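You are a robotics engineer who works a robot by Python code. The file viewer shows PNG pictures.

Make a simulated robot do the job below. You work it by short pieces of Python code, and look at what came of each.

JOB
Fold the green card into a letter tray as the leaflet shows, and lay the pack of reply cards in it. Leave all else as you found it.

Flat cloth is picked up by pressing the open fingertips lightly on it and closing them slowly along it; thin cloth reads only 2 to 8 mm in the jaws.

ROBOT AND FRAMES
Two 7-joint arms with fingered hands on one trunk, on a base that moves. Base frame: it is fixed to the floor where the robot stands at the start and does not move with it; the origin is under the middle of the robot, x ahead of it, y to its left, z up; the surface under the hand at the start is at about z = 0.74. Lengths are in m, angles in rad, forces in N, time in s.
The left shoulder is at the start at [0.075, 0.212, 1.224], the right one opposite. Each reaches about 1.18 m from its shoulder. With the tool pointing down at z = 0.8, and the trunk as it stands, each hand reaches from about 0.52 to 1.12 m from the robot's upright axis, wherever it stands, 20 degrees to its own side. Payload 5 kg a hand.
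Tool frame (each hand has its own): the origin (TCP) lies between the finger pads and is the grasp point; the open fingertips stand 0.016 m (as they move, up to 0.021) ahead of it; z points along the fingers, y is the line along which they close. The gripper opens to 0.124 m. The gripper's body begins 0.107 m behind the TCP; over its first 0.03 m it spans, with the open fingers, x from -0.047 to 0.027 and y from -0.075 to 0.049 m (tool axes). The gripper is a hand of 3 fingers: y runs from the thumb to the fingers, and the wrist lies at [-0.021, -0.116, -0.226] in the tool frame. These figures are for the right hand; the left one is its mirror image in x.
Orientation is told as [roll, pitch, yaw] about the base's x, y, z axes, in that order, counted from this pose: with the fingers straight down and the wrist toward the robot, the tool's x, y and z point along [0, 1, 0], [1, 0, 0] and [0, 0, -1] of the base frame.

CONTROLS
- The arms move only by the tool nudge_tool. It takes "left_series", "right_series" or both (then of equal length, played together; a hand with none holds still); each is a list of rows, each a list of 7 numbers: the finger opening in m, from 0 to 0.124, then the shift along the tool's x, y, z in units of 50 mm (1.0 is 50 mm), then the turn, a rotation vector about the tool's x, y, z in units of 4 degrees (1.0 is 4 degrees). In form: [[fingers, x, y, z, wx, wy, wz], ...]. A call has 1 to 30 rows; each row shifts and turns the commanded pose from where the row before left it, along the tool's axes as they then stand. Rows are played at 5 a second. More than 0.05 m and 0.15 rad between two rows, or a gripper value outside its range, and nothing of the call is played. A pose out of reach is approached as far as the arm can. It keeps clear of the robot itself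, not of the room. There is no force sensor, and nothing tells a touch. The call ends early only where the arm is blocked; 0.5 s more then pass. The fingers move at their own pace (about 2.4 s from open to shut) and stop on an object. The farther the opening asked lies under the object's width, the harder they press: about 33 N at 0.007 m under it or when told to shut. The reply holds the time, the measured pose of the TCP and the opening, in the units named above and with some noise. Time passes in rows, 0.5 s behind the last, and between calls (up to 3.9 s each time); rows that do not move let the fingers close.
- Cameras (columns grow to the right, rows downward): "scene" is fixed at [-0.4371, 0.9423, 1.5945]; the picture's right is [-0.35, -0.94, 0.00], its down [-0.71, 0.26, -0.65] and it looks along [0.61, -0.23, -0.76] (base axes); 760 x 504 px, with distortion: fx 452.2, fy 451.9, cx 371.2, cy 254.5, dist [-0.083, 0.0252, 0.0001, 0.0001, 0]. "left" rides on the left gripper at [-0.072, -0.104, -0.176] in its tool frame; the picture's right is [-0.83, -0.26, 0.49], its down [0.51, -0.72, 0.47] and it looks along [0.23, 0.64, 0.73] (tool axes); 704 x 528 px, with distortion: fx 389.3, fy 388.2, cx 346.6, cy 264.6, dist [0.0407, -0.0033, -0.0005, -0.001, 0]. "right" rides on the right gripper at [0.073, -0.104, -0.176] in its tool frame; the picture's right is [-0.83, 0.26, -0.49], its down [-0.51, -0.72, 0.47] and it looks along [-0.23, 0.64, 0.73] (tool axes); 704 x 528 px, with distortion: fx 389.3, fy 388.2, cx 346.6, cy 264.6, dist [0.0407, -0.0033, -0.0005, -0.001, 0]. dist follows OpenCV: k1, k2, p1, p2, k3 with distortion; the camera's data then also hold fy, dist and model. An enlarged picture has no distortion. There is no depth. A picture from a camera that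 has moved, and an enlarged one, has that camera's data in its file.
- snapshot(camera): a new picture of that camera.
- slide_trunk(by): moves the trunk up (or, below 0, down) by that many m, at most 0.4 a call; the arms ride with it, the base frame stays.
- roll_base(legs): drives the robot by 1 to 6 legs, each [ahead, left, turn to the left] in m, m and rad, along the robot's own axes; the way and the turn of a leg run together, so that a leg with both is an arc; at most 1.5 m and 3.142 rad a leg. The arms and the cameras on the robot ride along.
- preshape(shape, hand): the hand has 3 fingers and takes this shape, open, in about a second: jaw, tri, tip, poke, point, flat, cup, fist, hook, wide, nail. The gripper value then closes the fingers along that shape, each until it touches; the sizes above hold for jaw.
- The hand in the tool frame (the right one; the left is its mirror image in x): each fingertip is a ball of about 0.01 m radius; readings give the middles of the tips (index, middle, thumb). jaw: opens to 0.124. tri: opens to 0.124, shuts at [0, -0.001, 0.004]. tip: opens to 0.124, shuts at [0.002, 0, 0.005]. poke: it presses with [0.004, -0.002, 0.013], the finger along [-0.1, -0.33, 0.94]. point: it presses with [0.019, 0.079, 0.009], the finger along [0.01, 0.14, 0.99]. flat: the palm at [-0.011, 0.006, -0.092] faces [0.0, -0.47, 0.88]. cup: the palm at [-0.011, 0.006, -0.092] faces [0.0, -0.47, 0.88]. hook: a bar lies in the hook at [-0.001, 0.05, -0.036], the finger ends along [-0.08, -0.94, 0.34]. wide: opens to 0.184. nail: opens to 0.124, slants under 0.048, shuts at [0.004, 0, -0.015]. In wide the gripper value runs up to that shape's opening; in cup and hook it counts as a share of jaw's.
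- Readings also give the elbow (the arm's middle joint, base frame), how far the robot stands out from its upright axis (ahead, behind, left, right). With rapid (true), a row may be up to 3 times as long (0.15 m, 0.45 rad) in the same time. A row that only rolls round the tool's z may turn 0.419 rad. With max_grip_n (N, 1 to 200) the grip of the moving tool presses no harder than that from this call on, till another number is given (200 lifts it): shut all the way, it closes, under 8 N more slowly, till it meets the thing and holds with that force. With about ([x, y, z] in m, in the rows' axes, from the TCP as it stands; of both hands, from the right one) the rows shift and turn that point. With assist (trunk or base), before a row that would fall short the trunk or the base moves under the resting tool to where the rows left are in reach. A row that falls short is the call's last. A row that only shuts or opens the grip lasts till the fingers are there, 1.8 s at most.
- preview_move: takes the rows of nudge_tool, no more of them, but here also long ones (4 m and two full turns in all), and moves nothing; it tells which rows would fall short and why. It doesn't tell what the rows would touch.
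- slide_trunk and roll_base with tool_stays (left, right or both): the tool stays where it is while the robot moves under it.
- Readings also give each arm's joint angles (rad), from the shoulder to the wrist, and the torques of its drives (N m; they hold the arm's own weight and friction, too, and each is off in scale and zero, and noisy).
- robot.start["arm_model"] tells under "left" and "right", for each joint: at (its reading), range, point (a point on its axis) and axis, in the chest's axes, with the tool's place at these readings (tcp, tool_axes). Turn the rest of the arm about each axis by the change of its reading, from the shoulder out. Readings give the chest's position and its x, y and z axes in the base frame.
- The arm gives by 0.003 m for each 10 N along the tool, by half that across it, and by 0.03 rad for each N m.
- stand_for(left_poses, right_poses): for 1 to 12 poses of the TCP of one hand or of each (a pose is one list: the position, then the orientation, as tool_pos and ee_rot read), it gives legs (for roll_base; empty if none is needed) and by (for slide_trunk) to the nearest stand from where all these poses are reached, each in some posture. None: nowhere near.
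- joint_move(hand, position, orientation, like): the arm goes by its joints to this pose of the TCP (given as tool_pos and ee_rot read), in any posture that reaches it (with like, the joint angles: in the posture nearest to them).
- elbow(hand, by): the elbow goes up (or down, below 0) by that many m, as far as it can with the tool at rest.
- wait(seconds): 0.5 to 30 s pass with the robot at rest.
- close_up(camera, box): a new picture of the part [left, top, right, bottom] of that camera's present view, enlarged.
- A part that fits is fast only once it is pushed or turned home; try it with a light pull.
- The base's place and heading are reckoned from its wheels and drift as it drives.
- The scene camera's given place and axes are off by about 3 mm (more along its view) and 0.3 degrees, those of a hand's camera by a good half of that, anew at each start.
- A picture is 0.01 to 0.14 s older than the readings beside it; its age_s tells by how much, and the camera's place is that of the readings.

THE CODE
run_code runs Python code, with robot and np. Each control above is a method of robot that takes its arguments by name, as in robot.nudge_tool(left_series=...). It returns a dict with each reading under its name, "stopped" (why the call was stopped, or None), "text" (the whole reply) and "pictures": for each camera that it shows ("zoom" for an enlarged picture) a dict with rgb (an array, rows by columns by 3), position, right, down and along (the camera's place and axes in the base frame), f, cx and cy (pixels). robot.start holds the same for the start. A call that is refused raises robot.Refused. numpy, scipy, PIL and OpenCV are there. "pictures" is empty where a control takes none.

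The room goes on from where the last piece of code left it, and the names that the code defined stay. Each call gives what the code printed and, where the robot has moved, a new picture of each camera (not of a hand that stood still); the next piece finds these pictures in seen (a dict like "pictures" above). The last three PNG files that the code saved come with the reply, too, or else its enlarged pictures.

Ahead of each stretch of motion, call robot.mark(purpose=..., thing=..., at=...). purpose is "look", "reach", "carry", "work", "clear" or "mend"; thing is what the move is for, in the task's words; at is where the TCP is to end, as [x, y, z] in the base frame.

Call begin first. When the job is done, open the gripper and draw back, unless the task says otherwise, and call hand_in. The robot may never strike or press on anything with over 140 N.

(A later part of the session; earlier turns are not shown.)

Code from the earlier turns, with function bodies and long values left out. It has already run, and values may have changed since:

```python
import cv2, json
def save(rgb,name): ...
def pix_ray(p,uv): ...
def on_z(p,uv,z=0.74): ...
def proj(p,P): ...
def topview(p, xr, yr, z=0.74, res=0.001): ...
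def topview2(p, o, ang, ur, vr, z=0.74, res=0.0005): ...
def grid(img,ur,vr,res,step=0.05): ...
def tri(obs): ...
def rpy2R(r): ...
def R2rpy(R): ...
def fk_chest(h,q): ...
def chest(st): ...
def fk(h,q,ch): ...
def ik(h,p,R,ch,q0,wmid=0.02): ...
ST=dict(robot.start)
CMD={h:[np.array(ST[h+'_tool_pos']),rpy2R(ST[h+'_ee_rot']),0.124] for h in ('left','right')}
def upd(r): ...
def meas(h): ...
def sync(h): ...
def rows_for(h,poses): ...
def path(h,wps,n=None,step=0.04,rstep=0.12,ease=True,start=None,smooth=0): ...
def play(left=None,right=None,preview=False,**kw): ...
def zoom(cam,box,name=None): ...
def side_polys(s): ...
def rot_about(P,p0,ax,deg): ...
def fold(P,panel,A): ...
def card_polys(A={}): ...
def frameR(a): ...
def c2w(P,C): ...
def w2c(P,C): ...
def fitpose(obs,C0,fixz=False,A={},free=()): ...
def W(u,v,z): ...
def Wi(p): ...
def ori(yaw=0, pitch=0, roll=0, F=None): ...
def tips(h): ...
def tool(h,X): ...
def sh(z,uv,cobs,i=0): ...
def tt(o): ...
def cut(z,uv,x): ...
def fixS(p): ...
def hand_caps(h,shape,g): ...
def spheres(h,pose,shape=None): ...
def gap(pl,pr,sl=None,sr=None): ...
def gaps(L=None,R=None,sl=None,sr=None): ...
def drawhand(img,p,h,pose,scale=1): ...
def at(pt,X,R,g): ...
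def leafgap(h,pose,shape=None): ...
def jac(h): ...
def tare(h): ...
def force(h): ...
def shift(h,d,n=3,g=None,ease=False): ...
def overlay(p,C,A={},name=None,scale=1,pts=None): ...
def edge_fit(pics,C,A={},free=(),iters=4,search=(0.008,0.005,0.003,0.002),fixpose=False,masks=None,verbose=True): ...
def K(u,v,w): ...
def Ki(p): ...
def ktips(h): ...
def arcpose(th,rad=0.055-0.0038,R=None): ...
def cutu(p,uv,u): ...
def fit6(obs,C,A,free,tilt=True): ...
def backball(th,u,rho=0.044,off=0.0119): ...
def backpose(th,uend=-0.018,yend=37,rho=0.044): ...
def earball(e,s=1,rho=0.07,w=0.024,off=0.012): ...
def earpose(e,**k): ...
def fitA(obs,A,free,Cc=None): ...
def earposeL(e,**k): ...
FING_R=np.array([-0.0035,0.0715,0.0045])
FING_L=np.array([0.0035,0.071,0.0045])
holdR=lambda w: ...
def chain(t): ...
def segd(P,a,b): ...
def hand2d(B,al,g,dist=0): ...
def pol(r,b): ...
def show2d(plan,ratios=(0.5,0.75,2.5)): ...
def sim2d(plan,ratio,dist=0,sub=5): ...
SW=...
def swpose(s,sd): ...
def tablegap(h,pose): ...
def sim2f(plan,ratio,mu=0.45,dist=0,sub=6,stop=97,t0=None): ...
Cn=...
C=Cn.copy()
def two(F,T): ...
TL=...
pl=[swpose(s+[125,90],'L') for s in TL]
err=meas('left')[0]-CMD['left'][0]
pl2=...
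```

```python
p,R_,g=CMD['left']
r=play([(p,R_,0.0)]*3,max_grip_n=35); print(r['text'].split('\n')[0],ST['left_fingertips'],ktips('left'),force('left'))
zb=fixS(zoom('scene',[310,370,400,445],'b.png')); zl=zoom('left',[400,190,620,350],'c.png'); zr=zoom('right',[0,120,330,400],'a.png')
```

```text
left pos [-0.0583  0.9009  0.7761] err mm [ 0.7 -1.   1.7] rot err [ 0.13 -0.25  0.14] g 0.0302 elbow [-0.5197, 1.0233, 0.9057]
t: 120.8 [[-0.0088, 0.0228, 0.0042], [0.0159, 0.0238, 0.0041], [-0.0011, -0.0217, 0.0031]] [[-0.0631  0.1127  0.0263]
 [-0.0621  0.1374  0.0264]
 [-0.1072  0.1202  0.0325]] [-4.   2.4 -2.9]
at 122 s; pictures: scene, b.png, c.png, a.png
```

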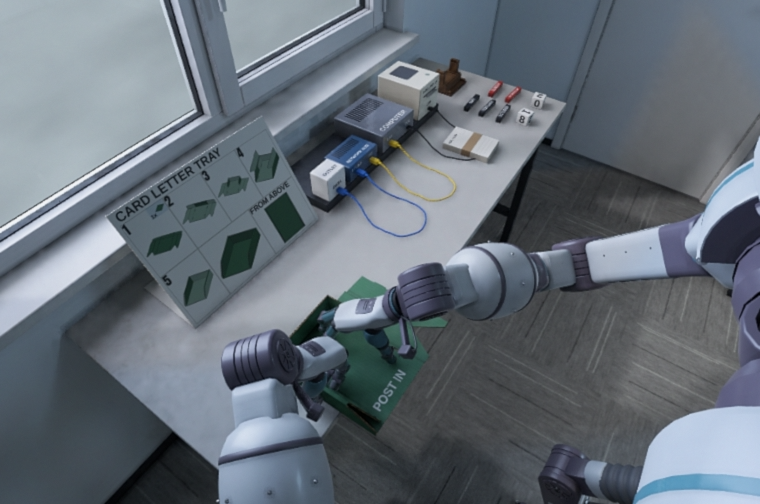

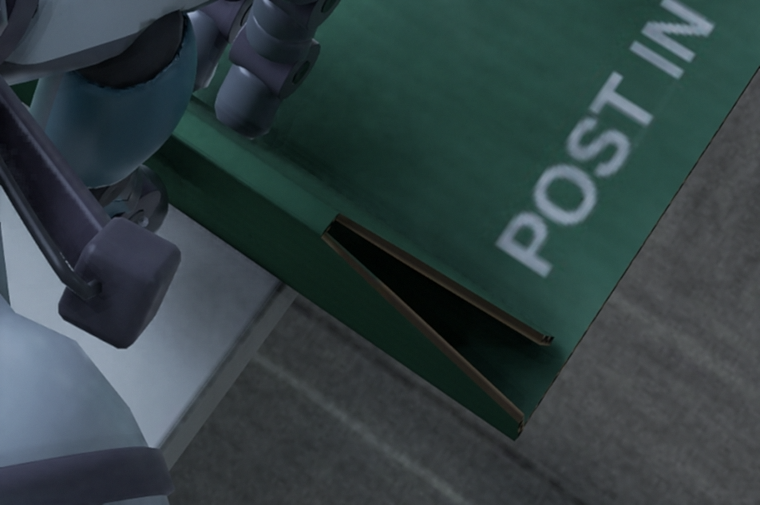

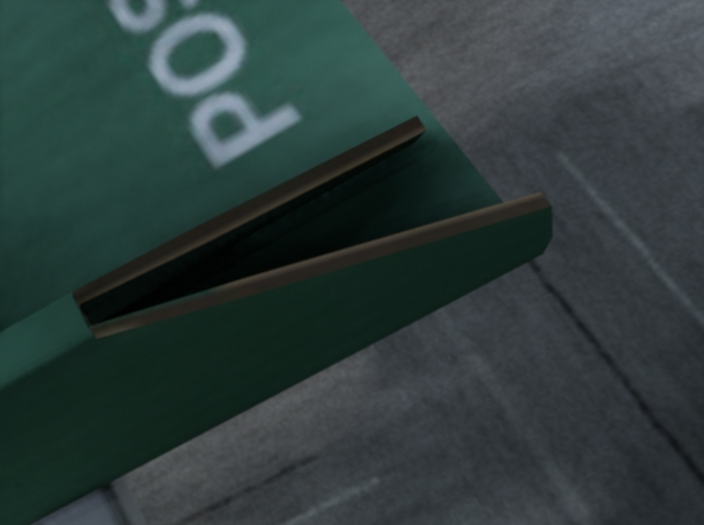

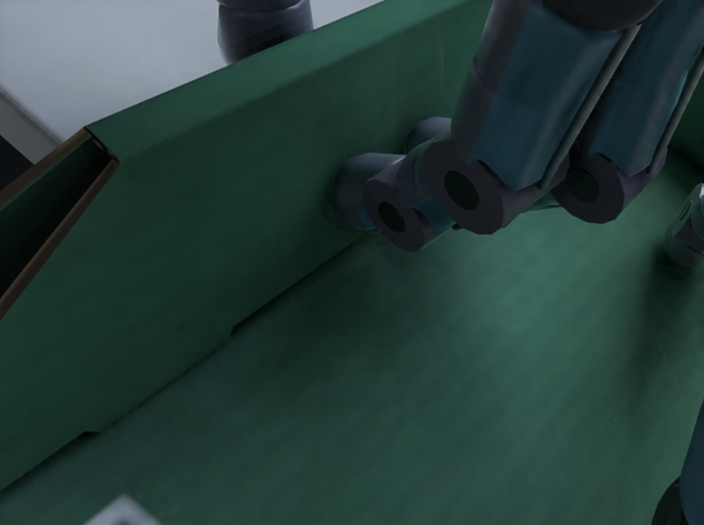

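```python
def cutv(p,uv,v):
    d=pix_ray(p,uv)[0]@frameR(C[3]); o=Ki(p['position']); return o+d*(v-o[1])/d[1]
for nm,o,v in (('hinge1',[(zb,(326,232)),(zl,(96,332)),(zr,(88,133))],0.065),('hinge2',[(zb,(338,217)),(zl,(78,296)),(zr,(113,158))],0.065),('flap tip top',[(zb,(550,339)),(zl,(419,123))],0.005),('wall tip top',[(zb,(522,421)),(zl,(545,201))],-0.002),('base corner',[(zb,(517,438)),(zl,(547,256))],0.0)):
    X,e=tri(o); print(nm,Ki(X),e,[cutv(p,uv,v)[[0,2]] for p,uv in o])
print('tab ends',Ki(on_z(zr,[(96,433),(232,336)],0.743)))
z=zoom('right',[10,140,110,230],'a.png')
```

```text
hinge1 [-0.0911  0.0637  0.0548] [0.0015, 0.0015, 0.0008] [array([-0.0876,  0.0479]), array([-0.0916,  0.054 ]), array([-0.0943,  0.0504])]
hinge2 [-0.0851  0.0636  0.0544] [0.001, 0.0013, 0.0008] [array([-0.082 ,  0.0471]), array([-0.0846,  0.0525]), array([-0.0885,  0.0494])]
flap tip top [-0.0639  0.0049  0.0051] [0.0001, 0.0001] [array([-0.0637,  0.0048]), array([-0.0644,  0.0059])]
wall tip top [-0.0884 -0.0018  0.0085] [0.0001, 0.0001] [array([-0.0887,  0.0092]), array([-0.088 ,  0.0078])]
base corner [-0.0894 -0.0005 -0.0082] [0.001, 0.001] [array([-0.088 , -0.0097]), array([-0.0913, -0.0057])]
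tab ends [[-0.0632  0.0393  0.    ]
 [-0.0632  0.0725  0.    ]]
at 124 s; pictures: a.png
```

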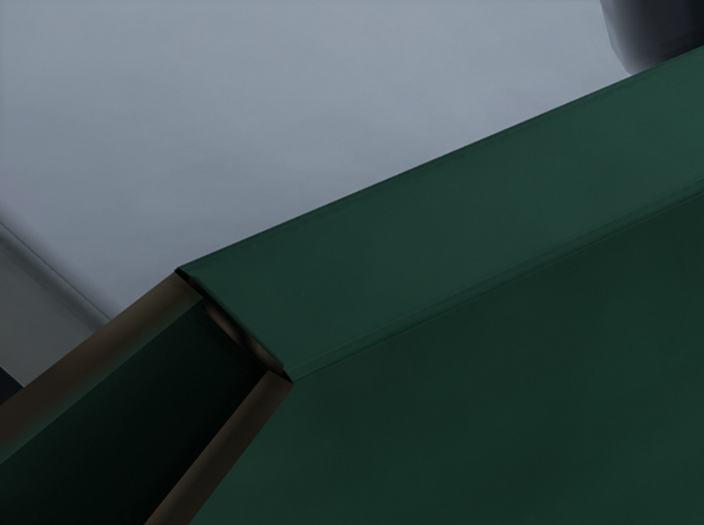

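```python
def pinchpose(sd,x,y,al,g,v=125):
    sg=1 if sd=='R' else -1
    return at(np.array([-0.0036*sg,0,0.0045]),K(sg*(0.091+x/1000),v/1000,-0.0015+y/1000),ori(sg*90,al,F=C),g)
p,R_,g=CMD['left']
a=pinchpose('L',-7,27,-9,0.036); b=pinchpose('L',-6,24.5,-11,0.036); c=pinchpose('L',-4.5,24,-11,0.036)
print(gaps([a,b,c],None))
r=play([(p,R_,0.036),a,b,c],max_grip_n=200); print(ST['left_fingertips'],ktips('left'),force('left'))
r=play([(c[0],c[1],0.0)]); print(r['text'].split('\n')[0],ST['left_fingertips'],ktips('left'),force('left'))
zb=fixS(zoom('scene',[310,370,400,445],'b.png')); zl=zoom('left',[400,190,620,350],'c.png'); zr=zoom('right',[0,120,330,400],'a.png')
```

```text
[0.014 0.011 0.012]
left pos [-0.0569  0.9007  0.7703] err mm [ 1.6 -0.5  0.4] rot err [-0.2  -0.    0.02] g 0.0369 elbow [-0.5066, 1.0238, 0.9096]
[[-0.0083, 0.0279, 0.0048], [0.0157, 0.0276, 0.0049], [0.0, -0.0293, 0.0048]] [[-0.0578  0.1141  0.0174]
 [-0.0581  0.1381  0.0173]
 [-0.114   0.1224  0.0281]] [-0.8  3.1  0.8]
left pos [-0.0608  0.9032  0.7676] err mm [-2.3  2.  -2.3] rot err [-0.27  0.09  0.04] g 0.0231 elbow [-0.5109, 1.0236, 0.909]
t: 129.6 [[-0.0079, 0.0214, 0.0034], [0.0158, 0.0213, 0.0018], [-0.0002, -0.0086, 0.0018]] [[-0.0682  0.1127  0.0173]
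 [-0.068   0.1364  0.0188]
 [-0.0974  0.1204  0.0244]] [7.5 5.9 3.4]
at 130 s; pictures: scene, left, b.png, c.png, a.png
```

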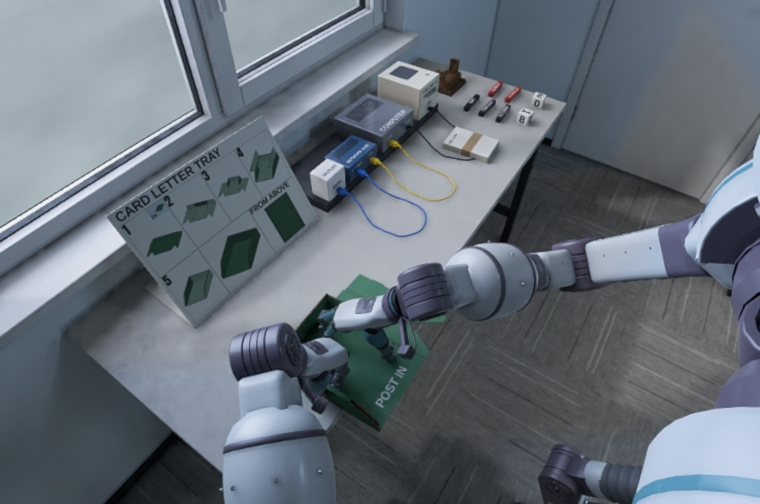

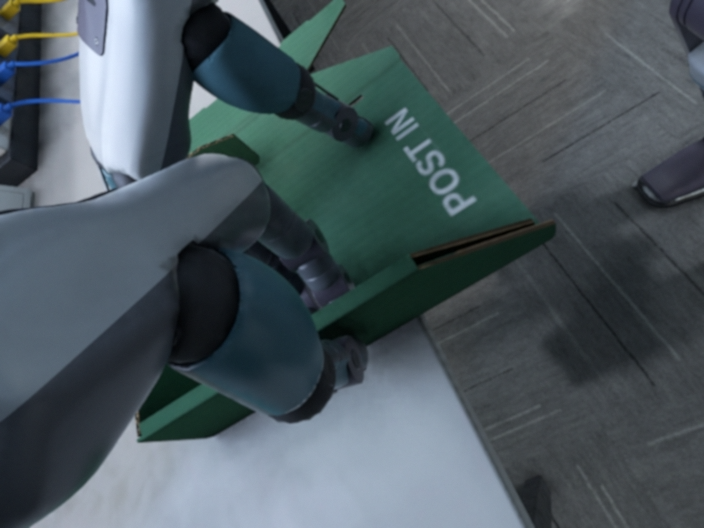

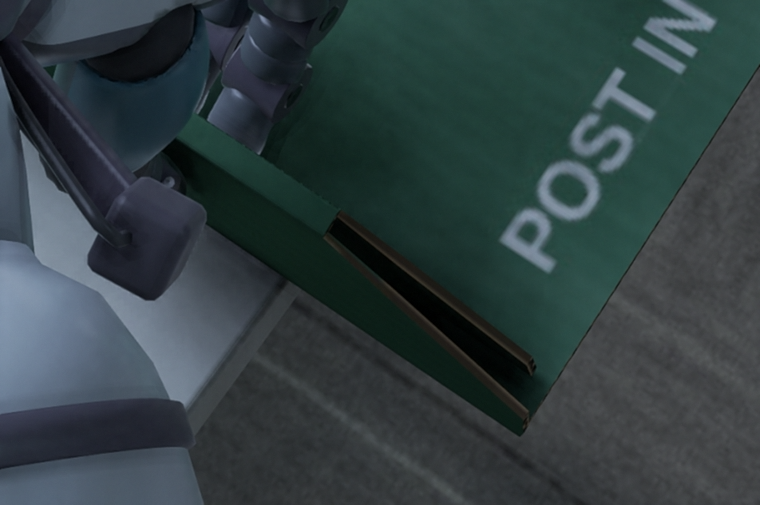

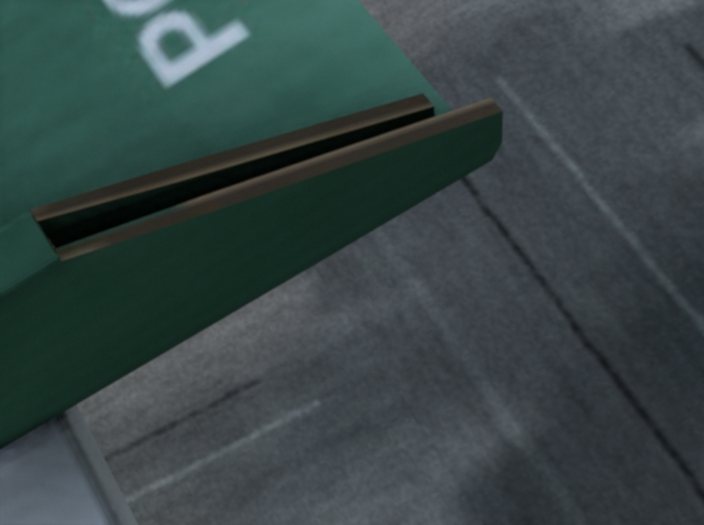

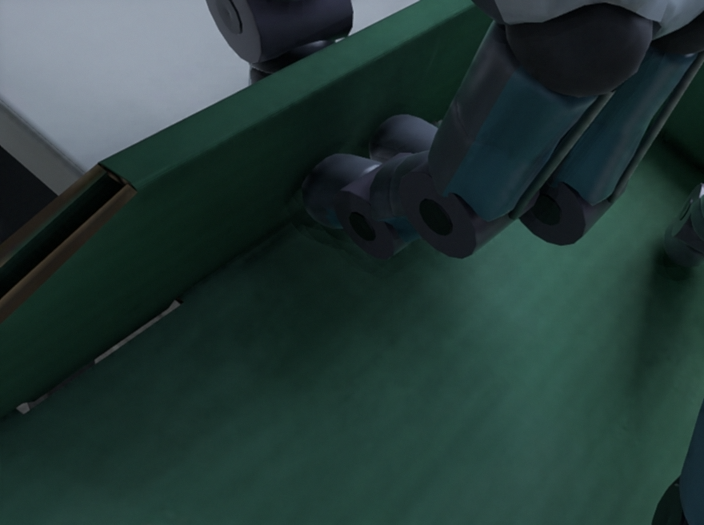

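```python
z=zoom('right',[-0,290,130,400],'a.png')
p,R_,g=CMD['left']
a=pinchpose('L',-6,26,-9,0.036)
robot.mark(purpose='clear',thing='left side wall of the green card',at=list(map(float,pinchpose('L',-6,40,-5,0.04)[0])))
r=play([(p,R_,0.03),(a[0],a[1],0.04),pinchpose('L',-6,33,-7,0.042),pinchpose('L',-6,42,-5,0.042)]); print(ST['left_fingertips'],ktips('left'),force('left'))
zb=fixS(zoom('scene',[310,370,400,445],'b.png')); zr=zoom('right',[0,120,330,400],'c.png')
```

```text
left pos [-0.0574  0.9017  0.7865] err mm [ 0.5  1.4 -1.5] rot err [ 0.19 -0.    0.05] g 0.0436 elbow [-0.5216, 1.0203, 0.9058]
[[-0.0078, 0.0309, 0.0048], [0.015, 0.0307, 0.0051], [0.0004, -0.0305, 0.0027]] [[-0.0551  0.1148  0.0359]
 [-0.0553  0.1376  0.0357]
 [-0.1161  0.123   0.0436]] [1.3 3.4 1.7]
at 132 s; pictures: scene, left, a.png, b.png, c.png
```

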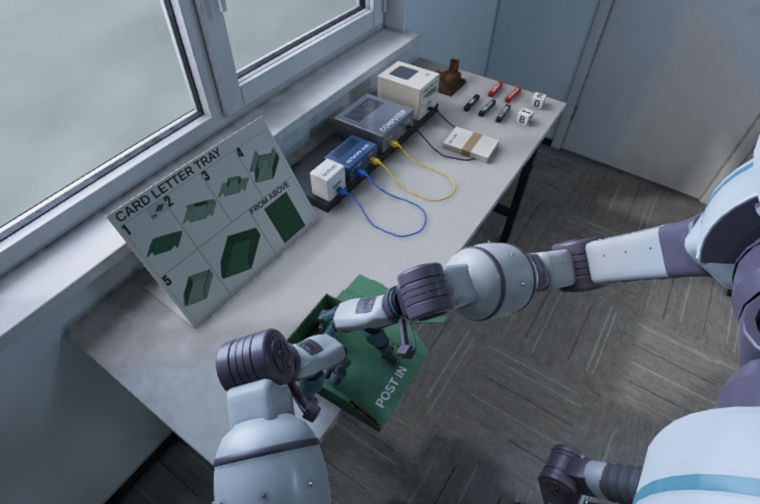

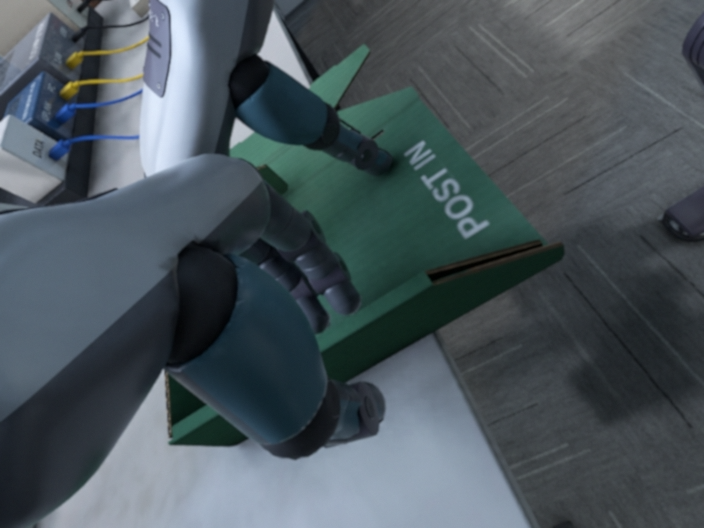

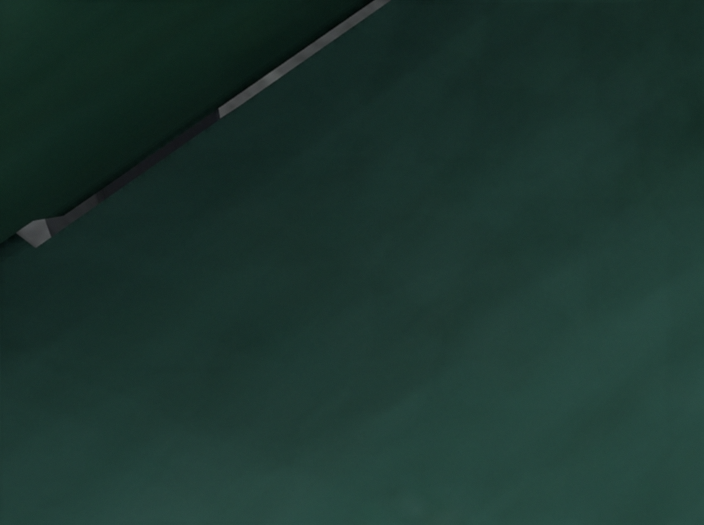

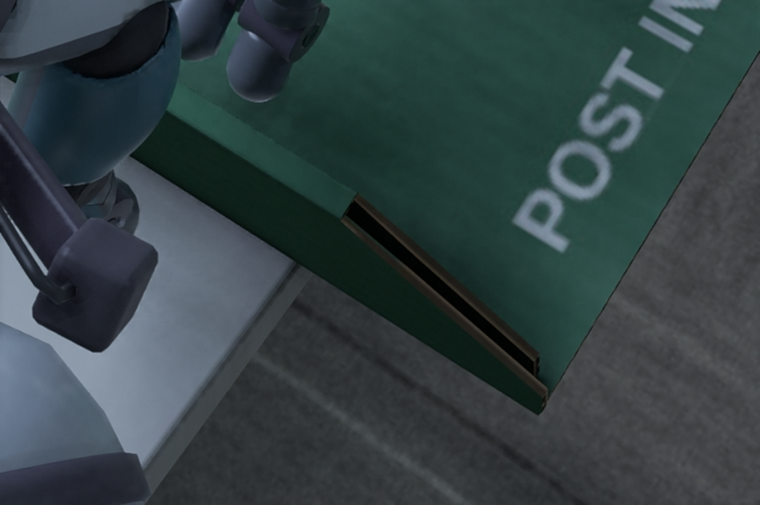

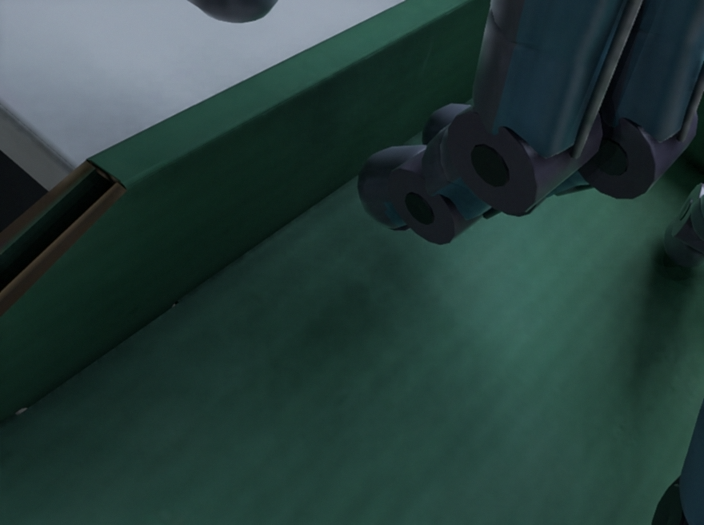

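```python
zq=fixS(zoom('scene',[280,265,460,440],'b.png'))
def row(F,al,g): return [F[0],F[1],al,g]
pre=[s[:4] for s in SW[:10]]
candA=pre+[row(pol(84,46),24,78),row(pol(91,55),26,68),row(pol(97,65),32,58),row(pol(100,76),40,49),row(pol(100,87),46,44),row(pol(98,98),47,43),row(pol(93,108),43,43),row([-36,80],36,43),row([-39.5,73],29,42),row([-42,66],22,40),row([-43,57],15,38)]
candB=pre+[row(pol(84,46),24,78),row(pol(93,55),26,68),row(pol(100,66),32,58),row(pol(101,78),40,49),row(pol(98,89),45,44),row(pol(93,99),44,43),row(pol(87,108),39,43),row([-33,76],32,43),row([-37,70],26,41),row([-40,64],21,39),row([-42,57],15,38)]
for c_ in (candA,candB):
    print(np.array([hand2d(np.array(s[:2]),s[2],s[3])[8][0] for s in c_[9:]]).round(0).T)
    for ratio,mu in ((0.75,0.45),(0.9,0.45),(0.65,0.45),(0.75,0.25)):
        print(ratio,mu); print(sim2f(c_,ratio,mu)[9:].round(0).astype(int).T[[0,3,4]])
```

```text
[[160. 149. 132. 108.  78.  50.  30.  18.  16.  16.  15.  14.]
 [ -5.  20.  36.  46.  52.  53.  50.  45.  42.  42.  43.  42.]]
0.75 0.45
[[ 37  45  49  54  63  74  85  94  97  97  97  96]
 [ 67  76  85  97 108 119 131 147 162 174 186 200]
 [ 17  19  27  35  40  40  37  33  30  29  28  29]]
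0.9 0.45
[[ 38  45  52  58  67  78  90  97  97  97  97  97]
 [ 66  75  81  92 103 114 126 143 161 174 186 200]
 [ 17  19  27  34  38  38  35  31  30  29  28  28]]
0.65 0.45
[[ 37  44  46  49  55  66  78  87  92  95  97  88]
 [ 67  77  89 102 115 126 138 153 165 175 186 198]
 [ 17  19  28  38  44  44  42  38  34  30  28  37]]
0.75 0.25
[[ 37  44  48  52  59  70  81  90  95  97  97  88]
 [ 67  76  87 100 112 123 135 150 163 175 186 197]
 [ 17  19  28  37  42  42  39  35  31  29  28  37]]
[[160. 149. 133. 108.  75.  48.  31.  23.  21.  19.  16.  15.]
 [ -5.  20.  37.  49.  54.  52.  47.  42.  42.  43.  42.  42.]]
0.75 0.45
[[ 37  45  48  53  64  73  81  89  94  97  97  96]
 [ 67  76  86  98 110 125 141 158 169 179 190 201]
 [ 17  19  30  40  41  39  35  31  27  25  26  28]]
0.9 0.45
[[ 38  45  51  57  69  78  85  93  97  97  97  97]
 [ 66  75  81  93 105 121 137 155 166 179 190 201]
 [ 17  19  29  38  39  37  33  28  25  25  26  27]]
0.65 0.45
[[ 37  44  45  46  55  65  73  81  86  91  95  87]
 [ 67  77  90 104 117 131 146 161 172 181 190 197]
 [ 17  19  31  44  47  45  42  37  34  31  28  37]]
0.75 0.25
[[ 37  44  46  49  59  69  77  85  90  95  97  86]
 [ 67  76  88 102 114 128 144 160 171 180 190 197]
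 [ 17  19  31  42  44  42  38  34  30  27  26  38]]
at 132 s; pictures: b.png
```

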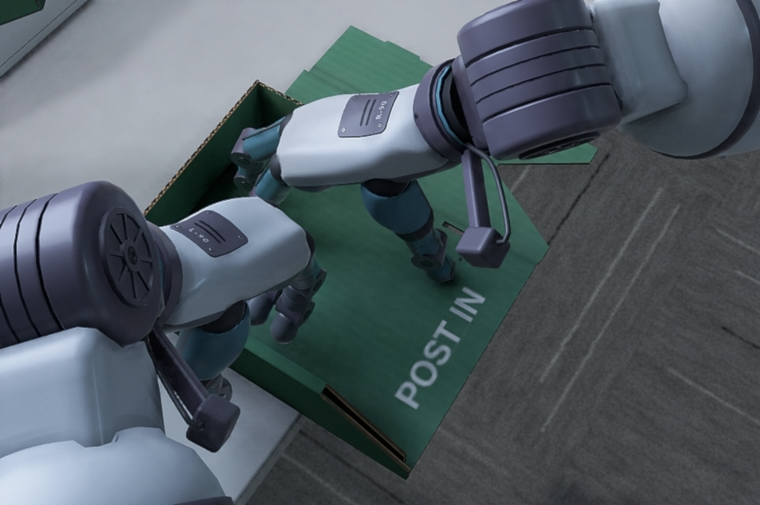

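```python
def arc(al,T,g=32):
    a=np.radians(al); return [T[0]-(g+21)*np.cos(a),T[1]+(g+21)*np.sin(a),al,g]
candC=pre+[row(pol(84,46),24,78),row(pol(92,55),26,69),row(pol(98,65),32,60),row(pol(100,75),41,51),row(pol(99,84),49,43),row(pol(95,92),53,36),arc(52,(20,45)),arc(47,(18.5,43)),arc(41,(17.5,42)),arc(34,(16.5,42)),arc(27,(15,42)),arc(20,(14,42)),arc(12,(13,42)),arc(4,(13,41)),arc(-3,(14,37)),arc(-8,(17,32))]
print(np.array(candC)[9:].round(0).T)
print(np.array([hand2d(np.array(s[:2]),s[2],s[3])[8][0] for s in candC[9:]]).round(0).T)
for ratio,mu in ((0.75,0.45),(0.9,0.45),(0.65,0.45),(0.75,0.25)):
    print(ratio,mu); print(sim2f(candC,ratio,mu)[9:].round(0).astype(int).T[[0,3,4]])
La=seen['left']
Cn,An=fit6([(zq,(548,247),(0.109,-0.002,0),'outerR'),(zq,(596,148),(0.2055,0.005,0),'innerR'),(zq,(588,163),(0.191,0.005,0),'innerR'),(zq,(351,25),(0.2055,0.237,0),'innerR'),(zq,(409,479),(-0.0925,0,-0.003),'base'),(zq,(257,80),(0.088,0.298,-0.0015),'back')],C,{'back':87},('back',),tilt=False)
overlay(La,Cn,dict(An,wallL=90,flapL=180,earL=90,earR=88),name='a.png',scale=1.4)
overlay(zq,Cn,dict(An,wallL=90,flapL=180,earL=90,earR=88),name='b.png',scale=1.4)
```

```text
[[ 65.  58.  53.  41.  26.  10.  -3. -13. -18. -22. -27. -32. -36. -39. -40. -39. -35.]
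 [ 49.  60.  75.  89.  97.  98.  95.  87.  82.  77.  72.  66.  60.  53.  45.  34.  25.]
 [ 30.  24.  26.  32.  41.  49.  53.  52.  47.  41.  34.  27.  20.  12.   4.  -3.  -8.]
 [ 88.  78.  69.  60.  51.  43.  36.  32.  32.  32.  32.  32.  32.  32.  32.  32.  32.]]
[[160. 149. 134. 110.  80.  52.  31.  20.  18.  18.  16.  15.  14.  13.  13.  14.  17.]
 [ -5.  20.  36.  46.  49.  50.  49.  45.  43.  42.  42.  42.  42.  42.  41.  37.  32.]]
0.75 0.45
[[ 37  45  49  54  62  70  75  80  83  87  92  97  97  89  89  87  82]
 [ 67  76  85  97 107 118 132 146 156 166 176 187 199 205 215 226 233]
 [ 17  19  29  37  40  39  37  30  27  24  21  18  20  31  34  39  46]]
0.9 0.45
[[ 38  45  51  58  66  74  79  81  83  87  93  97  97  95  89  87  82]
 [ 66  75  81  92 102 113 128 146 156 166 176 187 198 208 215 226 233]
 [ 17  19  28  35  38  37  35  30  27  24  21  18  20  26  34  39  46]]
0.65 0.45
[[ 37  44  45  48  54  62  70  80  83  87  92  97  93  89  89  87  82]
 [ 67  77  90 103 114 124 135 147 157 166 176 187 198 206 215 226 233]
 [ 17  19  30  40  44  44  40  30  28  24  21  18  24  31  34  39  46]]
0.75 0.25
[[ 37  44  47  50  58  66  71  81  83  87  93  97  88  89  89  87  82]
 [ 67  76  88 100 111 121 134 146 156 166 176 187 196 205 215 226 233]
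 [ 17  19  29  38  42  41  39  30  27  24  21  18  30  32  34  39  46]]
pose [ 0.0152 -0.1288  0.743 ] yaw 2.3 tilt [0. 0.] {'back': 89.2} 
res [0.9 1.  1.4 1.4 3.4 0. ]
at 132 s; pictures: a.png, b.png
```

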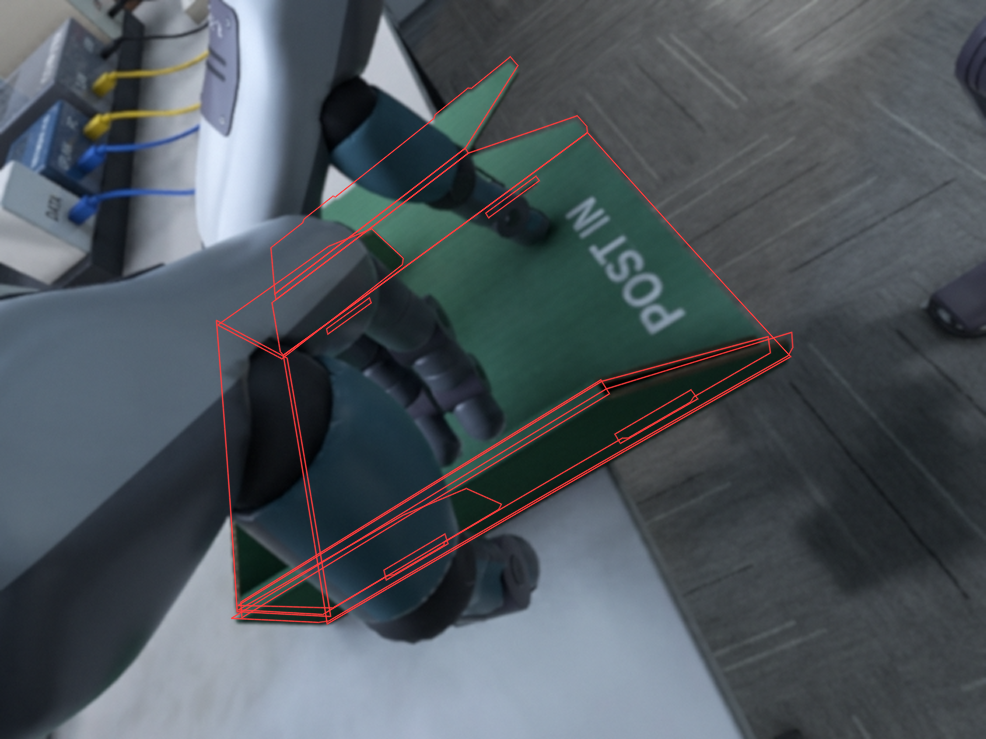

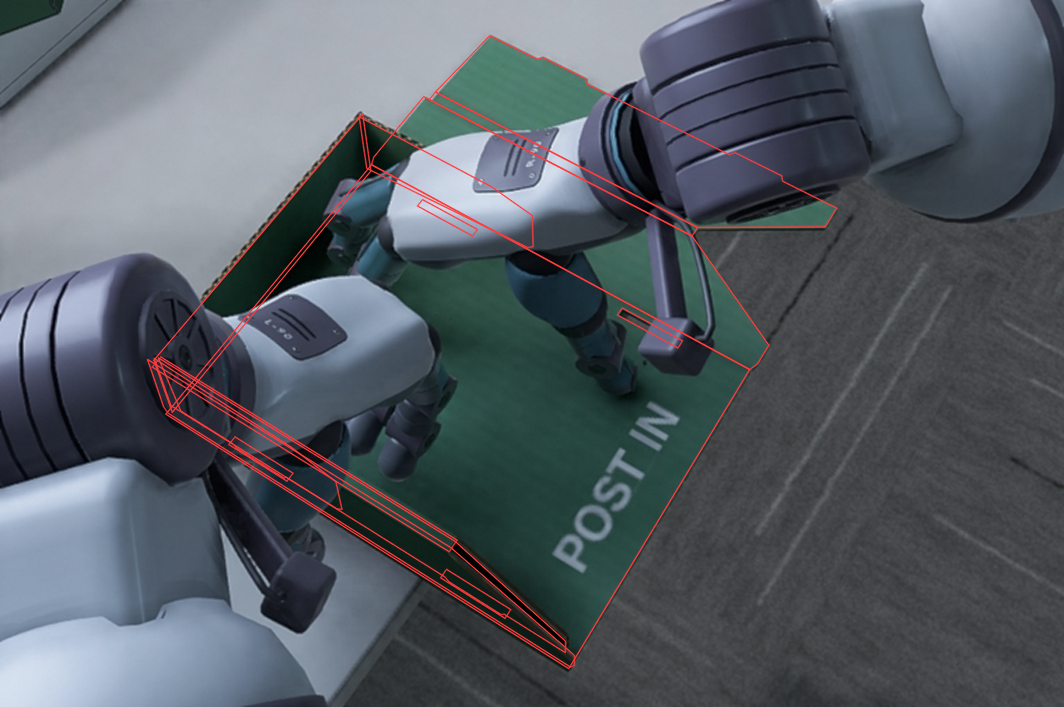

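```python
C=Cn.copy(); C[:3]=K(0.0005,0,0)
def cardpts(A):
    pts=[]
    from scipy.spatial import Delaunay
    def fill(P,panel):
        lo,hi=P[:,:2].min(0),P[:,:2].max(0); G=np.array([(a,b) for a in np.arange(lo[0],hi[0],0.006) for b in np.arange(lo[1],hi[1],0.006)])
        ins=[cv2.pointPolygonTest((P[:,:2]*1000).astype(np.float32),(float(a*1000),float(b*1000)),False)>=0 for a,b in G]
        E=np.vstack([np.linspace(a,b,max(2,int(np.linalg.norm(a-b)/0.004))) for a,b in zip(P,np.roll(P,-1,0))])
        Q=np.vstack([np.c_[G[ins],np.zeros(sum(ins))],E]); Q[:,2]=-0.0015; pts.append(fold(Q,panel,A))
    fill(np.array([(-0.091,0,0),(0.091,0,0),(0.091,0.243,0),(-0.091,0.243,0)]),'base'); fill(np.array([(-0.088,0.243,0),(0.088,0.243,0),(0.088,0.298,0),(-0.088,0.298,0)]),'back')
    for s,sd in((1,'R'),(-1,'L')):
        o,stp,inn,e,_,_=side_polys(s); fill(o,'outer'+sd); fill(inn,'inner'+sd); fill(e,'ear'+sd)
    return np.vstack(pts)
from scipy.spatial import cKDTree
def cardgaps(h,poses,A,glag=0):
    tr=cKDTree(c2w(cardpts(A),C)); o=[]
    for p in poses:
        s=spheres(h,(p[0],p[1],min(0.124,p[2]+glag)),'jaw'); o.append((tr.query(s[:,:3])[0]-s[:,3]-0.0015).min())
    return (np.array(o)*1000).round(0).astype(int)
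A1={'back':89,'earL':90,'earR':88,'wallL':90,'flapL':180}
SR=[list(s) for s in SW[:7]]+[pol(88,19)+[43,107,56,79],pol(84,28)+[42,98,62,80],pol(83,37)+[40,88,64,82],pol(85,46)+[39,78,66,84],pol(92,55)+[39,69,72,86],pol(98,65)+[40,60,92,88],pol(100,75)+[43,51,112,89],pol(99,84)+[48,43,123,90],pol(95,92)+[52,36,125,90]]
SR+=[a+[125,90] for a in (arc(52,(20,45),30),arc(47,(18,44),30),arc(41,(17,43),30),arc(34,(16,43),30),arc(27,(14.5,43),30),arc(20,(13.5,42),30),arc(12,(13,42),30),arc(4,(12.5,41),30),arc(-3,(13,37),30),arc(-8,(16,32),30))]
PR=[swpose(s,'R') for s in SR]
holdL=lambda w: at(FING_L,K(-0.022,0.198,w),ori(-13,-0.7,F=C),0.124)
print('table',[tablegap('right',(p[0],p[1],min(0.124,p[2]+0.012))) for p in PR]); print('hands',gaps([holdL(0.01)],PR))
p,R_,g=CMD['right']
apR=path('right',[(p+[0,0,0.014],ori(17,-3,F=C),0.124),at(FING_R,K(0.04,0.19,0.078),ori(24,-2,F=C),0.124),at(FING_R,K(0.15,0.135,0.075),ori(48,5,F=C),0.124),at(FING_R,K(0.228,0.062,0.032),ori(68,28,F=C),0.124),at(FING_R,K(0.233,0.048,0.0),ori(75,44,F=C),0.124),PR[0]],rstep=0.115)
l1=pinchpose('L',-6,85,-2,0.06); l2=at(FING_L,K(-0.035,0.17,0.09),ori(-45,-1,F=C),0.124)
apL=path('left',[l1,l2,holdL(0.075),holdL(0.016)],rstep=0.115,n=len(apR)-3)
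apL+=path('left',[holdL(0.0035)],start=apL[-1],n=3,ease=False)
print(len(apR),gaps(apL,apR)); print(cardgaps('right',apR,A1),cardgaps('left',apL,A1)); print([tablegap('right',p) for p in apR])
print(play(apL,apR,preview=True))
q=np.array(ST['right_joint angles'])
for p in (apR+PR)[::3]:
    q,e,er,mg,pts=ik('right',p[0],p[1],chest(ST),q); print(q.round(2),round(e,4),round(mg,2),Wi(pts[3]).round(2),Wi(pts[5]).round(2))
```

```text
table [0.007, 0.007, 0.007, 0.007, 0.008, 0.008, 0.016, 0.026, 0.024, 0.018, 0.013, 0.012, 0.025, 0.035, 0.038, 0.037, 0.032, 0.031, 0.031, 0.031, 0.032, 0.032, 0.032, 0.032, 0.025, 0.015]
hands [0.256 0.246 0.237 0.23  0.222 0.215 0.205 0.194 0.182 0.171 0.157 0.145 0.131 0.109 0.091 0.078 0.072 0.069 0.066 0.063 0.053 0.043 0.035 0.027 0.019 0.012]
18 [0.02  0.016 0.029 0.045 0.065 0.083 0.109 0.14  0.161 0.182 0.205 0.228 0.247 0.246 0.249 0.257 0.257 0.256]
[-5  6 32 35 19 18 26 47 57 48 40 32 25 18 11  9  9 12] [16 34 38 42 44 45 45 43 34 22 17 21 23 16  5  1 -3 -7]
[-0.002, 0.009, 0.04, 0.07, 0.069, 0.068, 0.068, 0.067, 0.056, 0.047, 0.043, 0.035, 0.026, 0.017, 0.009, 0.007, 0.007, 0.007]
every row is in reach
left fingertips at the last pose, as now bent (base frame): [[0.011, 0.863, 0.744], [0.002, 0.884, 0.744], [-0.049, 0.846, 0.747]]
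right fingertips at the last pose, as now bent (base frame): [[0.061, 0.593, 0.724], [0.082, 0.604, 0.724], [0.107, 0.506, 0.618]]
[ 1.19  0.58 -1.15  2.09  0.36 -1.44  0.98] 0.0 0.42 [ 0.5  -0.25  0.91] [ 0.09 -0.1   0.98]
[ 1.46  0.75 -1.3   2.19  0.64 -1.3   0.93] 0.0 0.33 [ 0.57 -0.21  1.02] [ 0.15 -0.09  1.06]
[ 1.33  1.05 -1.19  2.24  0.83 -0.92  0.47] 0.0 0.27 [ 0.67 -0.32  1.05] [ 0.28 -0.1   1.04]
[ 1.12  1.26 -1.1   2.18  1.28 -0.49 -0.21] 0.0 0.34 [ 0.72 -0.41  1.09] [ 0.4  -0.12  0.98]
[ 0.38  1.1  -0.33  1.99  2.02 -0.7  -1.29] 0.0001 0.53 [ 0.69 -0.52  0.99] [ 0.5  -0.13  0.9 ]
[ 0.32  0.63  0.    1.71  2.03 -1.25 -1.57] 0.0 0.76 [ 0.56 -0.56  0.84] [ 0.54 -0.12  0.78]
[ 0.35  0.53  0.03  1.6   2.04 -1.36 -1.65] 0.0 0.65 [ 0.52 -0.55  0.81] [ 0.54 -0.11  0.74]
[ 0.35  0.51  0.01  1.64  2.   -1.33 -1.63] 0.0 0.68 [ 0.5  -0.55  0.81] [ 0.51 -0.12  0.74]
[ 0.37  0.55 -0.02  1.75  1.97 -1.28 -1.52] 0.0 0.73 [ 0.52 -0.54  0.82] [ 0.49 -0.1   0.79]
[ 0.48  0.63 -0.14  1.84  1.91 -1.23 -1.36] 0.0 0.67 [ 0.55 -0.5   0.84] [ 0.45 -0.07  0.86]
[ 0.66  0.65 -0.27  1.82  1.94 -1.26 -1.28] 0.0 0.7 [ 0.55 -0.43  0.85] [ 0.41 -0.01  0.91]
[ 0.72  0.48 -0.27  1.67  2.03 -1.31 -1.37] 0.0 0.69 [ 0.48 -0.4   0.81] [0.37 0.03 0.87]
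[ 0.79  0.55 -0.4   1.74  1.89 -1.22 -1.26] 0.0 0.77 [ 0.51 -0.38  0.84] [0.34 0.03 0.9 ]
[ 1.01  0.69 -0.72  1.85  1.64 -1.13 -0.96] 0.0 0.66 [ 0.56 -0.31  0.9 ] [0.28 0.02 0.97]
[ 1.36  0.71 -1.13  1.89  1.39 -1.17 -0.61] 0.0 0.62 [ 0.56 -0.23  0.99] [0.19 0.02 1.01]
at 132 s; pictures: scene
```

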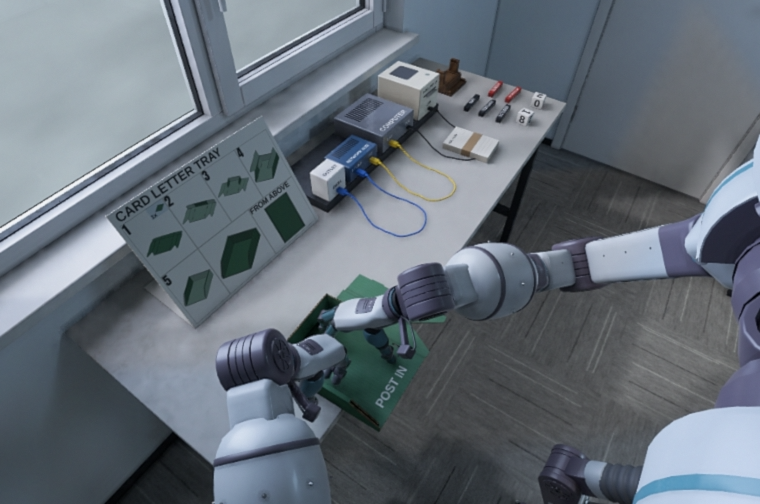

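```python
for i in range(7): SR[i][5]=71 if i<5 else 72+2*(i-5)
SR[7][5]=77; SR[0][0]=139
PR=[swpose(s,'R') for s in SR]
p,R_,g=CMD['right']
apR=path('right',[(p+[0,0,0.014],ori(17,-3,F=C),0.124),at(FING_R,K(0.04,0.19,0.08),ori(24,-2,F=C),0.124),at(FING_R,K(0.15,0.135,0.078),ori(46,5,F=C),0.124),at(FING_R,K(0.228,0.062,0.034),ori(64,28,F=C),0.124),at(FING_R,K(0.235,0.048,0.0),ori(70,44,F=C),0.124),PR[0]],rstep=0.115,n=18)
print(cardgaps('right',apR,A1),[tablegap('right',p) for p in apR+PR[:10]],gaps(apL,apR))
robot.mark(purpose='reach',thing='right side wall of the green card',at=list(map(float,PR[0][0])))
r=play(apL,apR); print(ST['right_fingertips'],ktips('right'),ST['left_fingertips'],ktips('left')); tare('right')
zq=fixS(zoom('scene',[330,260,510,400],'b.png'))
overlay(seen['left'],C,A1,name='a.png',scale=1.4)
```

```text
[-5  5 31 37 22 21 27 49 59 51 42 34 26 18 11 10 10 13] [-0.002, 0.008, 0.038, 0.07, 0.071, 0.071, 0.071, 0.07, 0.06, 0.053, 0.045, 0.036, 0.028, 0.018, 0.01, 0.007, 0.007, 0.007, 0.007, 0.008, 0.008, 0.008, 0.008, 0.009, 0.014, 0.022, 0.023, 0.017] [0.02  0.015 0.027 0.043 0.062 0.082 0.108 0.141 0.161 0.182 0.205 0.228 0.249 0.246 0.249 0.257 0.258 0.257]
left pos [-0.0219  0.8604  0.7562] err mm [-1.   2.6  4.3] rot err [ 1.07 -1.42  0.25] g 0.1182 elbow [-0.5419, 0.9183, 0.8196]
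right pos [0.0846 0.547  0.6732] err mm [-1.  -0.8 -0.4] rot err [ 0.03 -0.23 -0.19] g 0.1235 elbow [-0.1144, 0.0264, 0.8877]
[[0.009, 0.0708, 0.0047], [-0.0157, 0.0723, 0.0034], [0.0003, -0.0729, 0.0018]] [[ 0.2264  0.0346 -0.0204]
 [ 0.2345  0.058  -0.0183]
 [ 0.3223  0.0109 -0.1251]] [[-0.0078, 0.0711, 0.0041], [0.0162, 0.0714, 0.0035], [0.0002, -0.0721, 0.0022]] [[-0.014   0.1965  0.0103]
 [-0.0373  0.2021  0.0111]
 [-0.0534  0.0586  0.0097]]
at 136 s; pictures: scene, right, left, b.png, a.png
```

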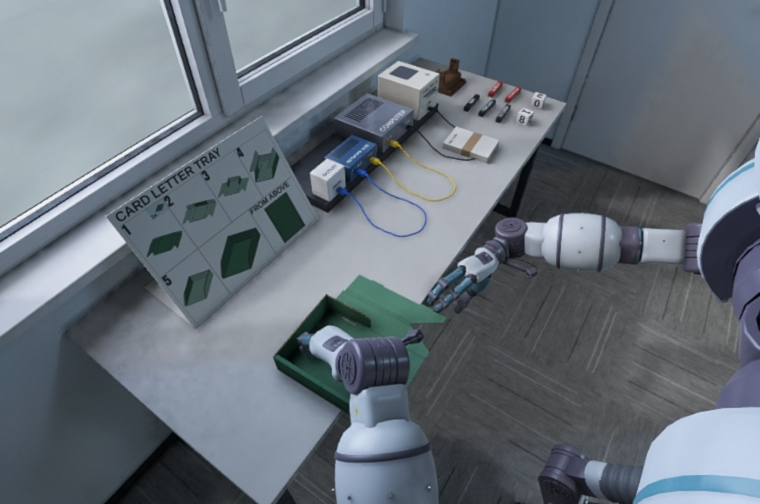

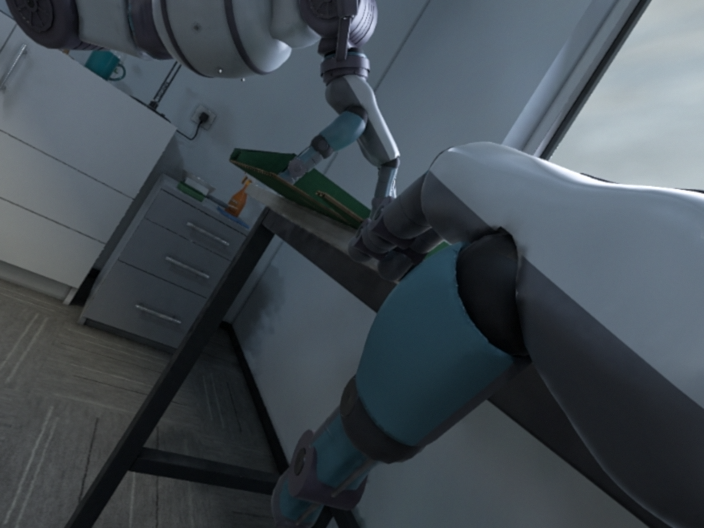

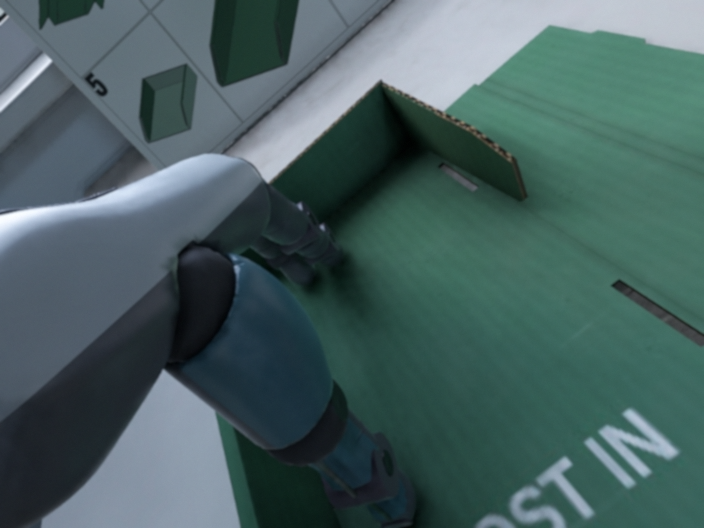

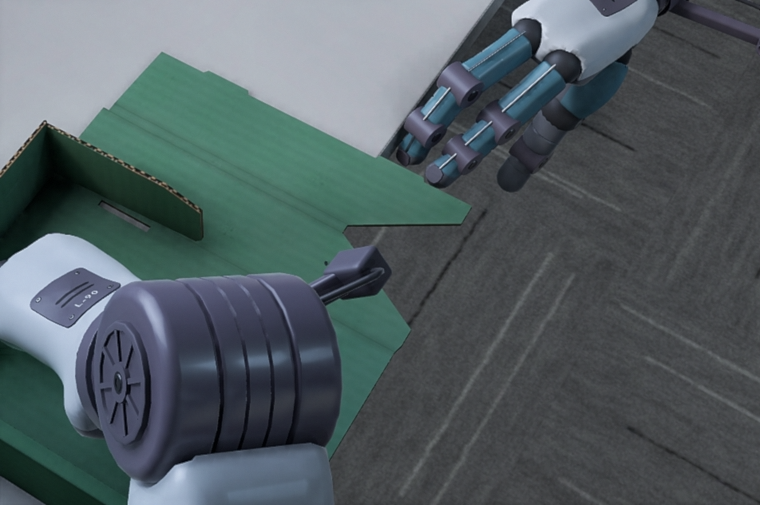

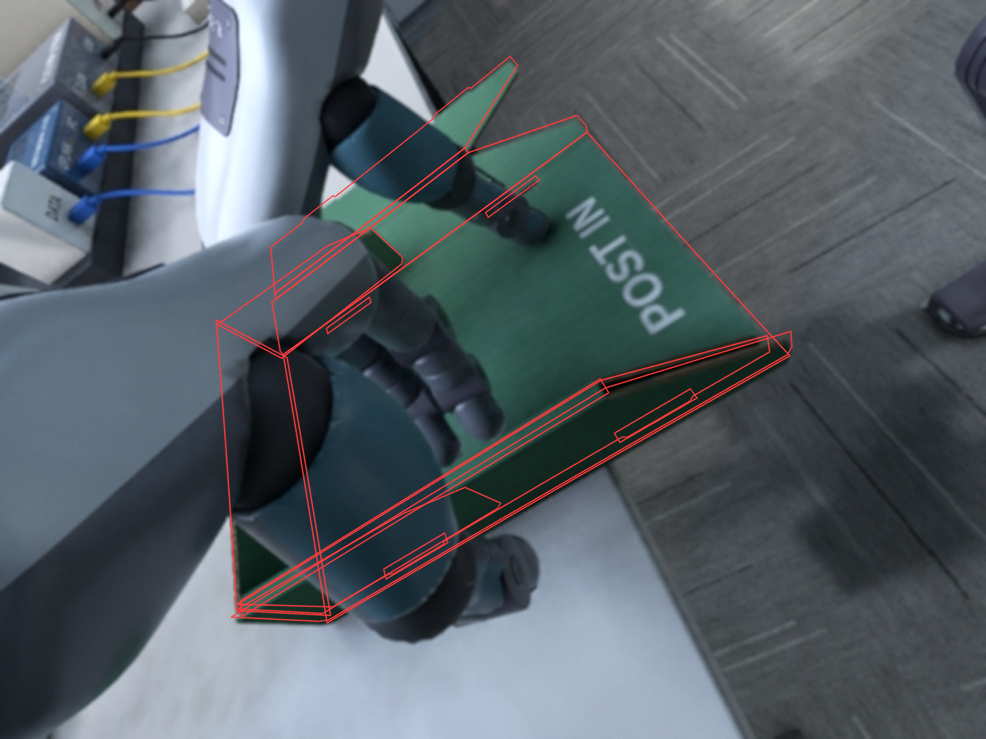

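```python
La=seen['left']
Cn,An=fit6([(zq,(411,329),(0.109,-0.002,0),'outerR'),(zq,(471,206),(0.2055,0.005,0),'innerR'),(zq,(461,224),(0.191,0.005,0),'innerR'),(zq,(163,52),(0.2055,0.237,0),'innerR'),(zq,(44,121),(0.088,0.298,-0.0015),'back'),(zq,(201,210),(0.1975,0.281,-0.0015),'earR'),(La,(549,26),(0.2055,0.237,0),'innerR'),(La,(612,286),(0.082,0.075,0),'base'),(La,(438,166),(0.082,0.205,0),'base'),(La,(515,157),(0.1975,0.281,-0.0015),'earR')],C,A1,('back','earR'),tilt=False)
print(Ki(Cn[:3]))
if np.linalg.norm(Ki(Cn[:3])[:2])<0.004:
    robot.mark(purpose='work',thing='right side wall of the green card',at=list(map(float,PR[15][0])))
    r=play(right=PR[1:16]); print(ST['right_fingertips'],ktips('right'),ktips('left'))
    zq=fixS(zoom('scene',[300,260,460,400],'b.png'))
    Lz=robot.snapshot(camera='left')['pictures']['left']; overlay(Lz,C,dict(A1,wallR=75,flapR=57),name='a.png',scale=1.4)
```

```text
pose [ 0.0128 -0.131   0.743 ] yaw 2.49 tilt [ 0.5 -0. ] {'back': 88.9, 'earL': 90.0, 'earR': 87.6, 'wallL': 90.0, 'flapL': 180.0} 
res [0.8 0.8 0.3 2.1 1.  0.8 2.3 1.5 1.  0.8]
[-0.003  -0.0021  0.    ]
right pos [0.0589 0.7384 0.8194] err mm [-0.4 -0.8  1.7] rot err [-0.16  0.06  0.16] g 0.0339 elbow [0.0002, 0.1708, 0.8681]
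[[0.009, 0.018, 0.0019], [-0.0158, 0.025, 0.0028], [0.0021, -0.0141, -0.0009]] [[0.0962 0.1116 0.0894]
 [0.0911 0.1364 0.0943]
 [0.1182 0.1185 0.0659]] [[-0.0116  0.1994  0.011 ]
 [-0.0336  0.2041  0.0103]
 [-0.0494  0.0666  0.0088]]
at 140 s; pictures: scene, right, b.png, a.png
```

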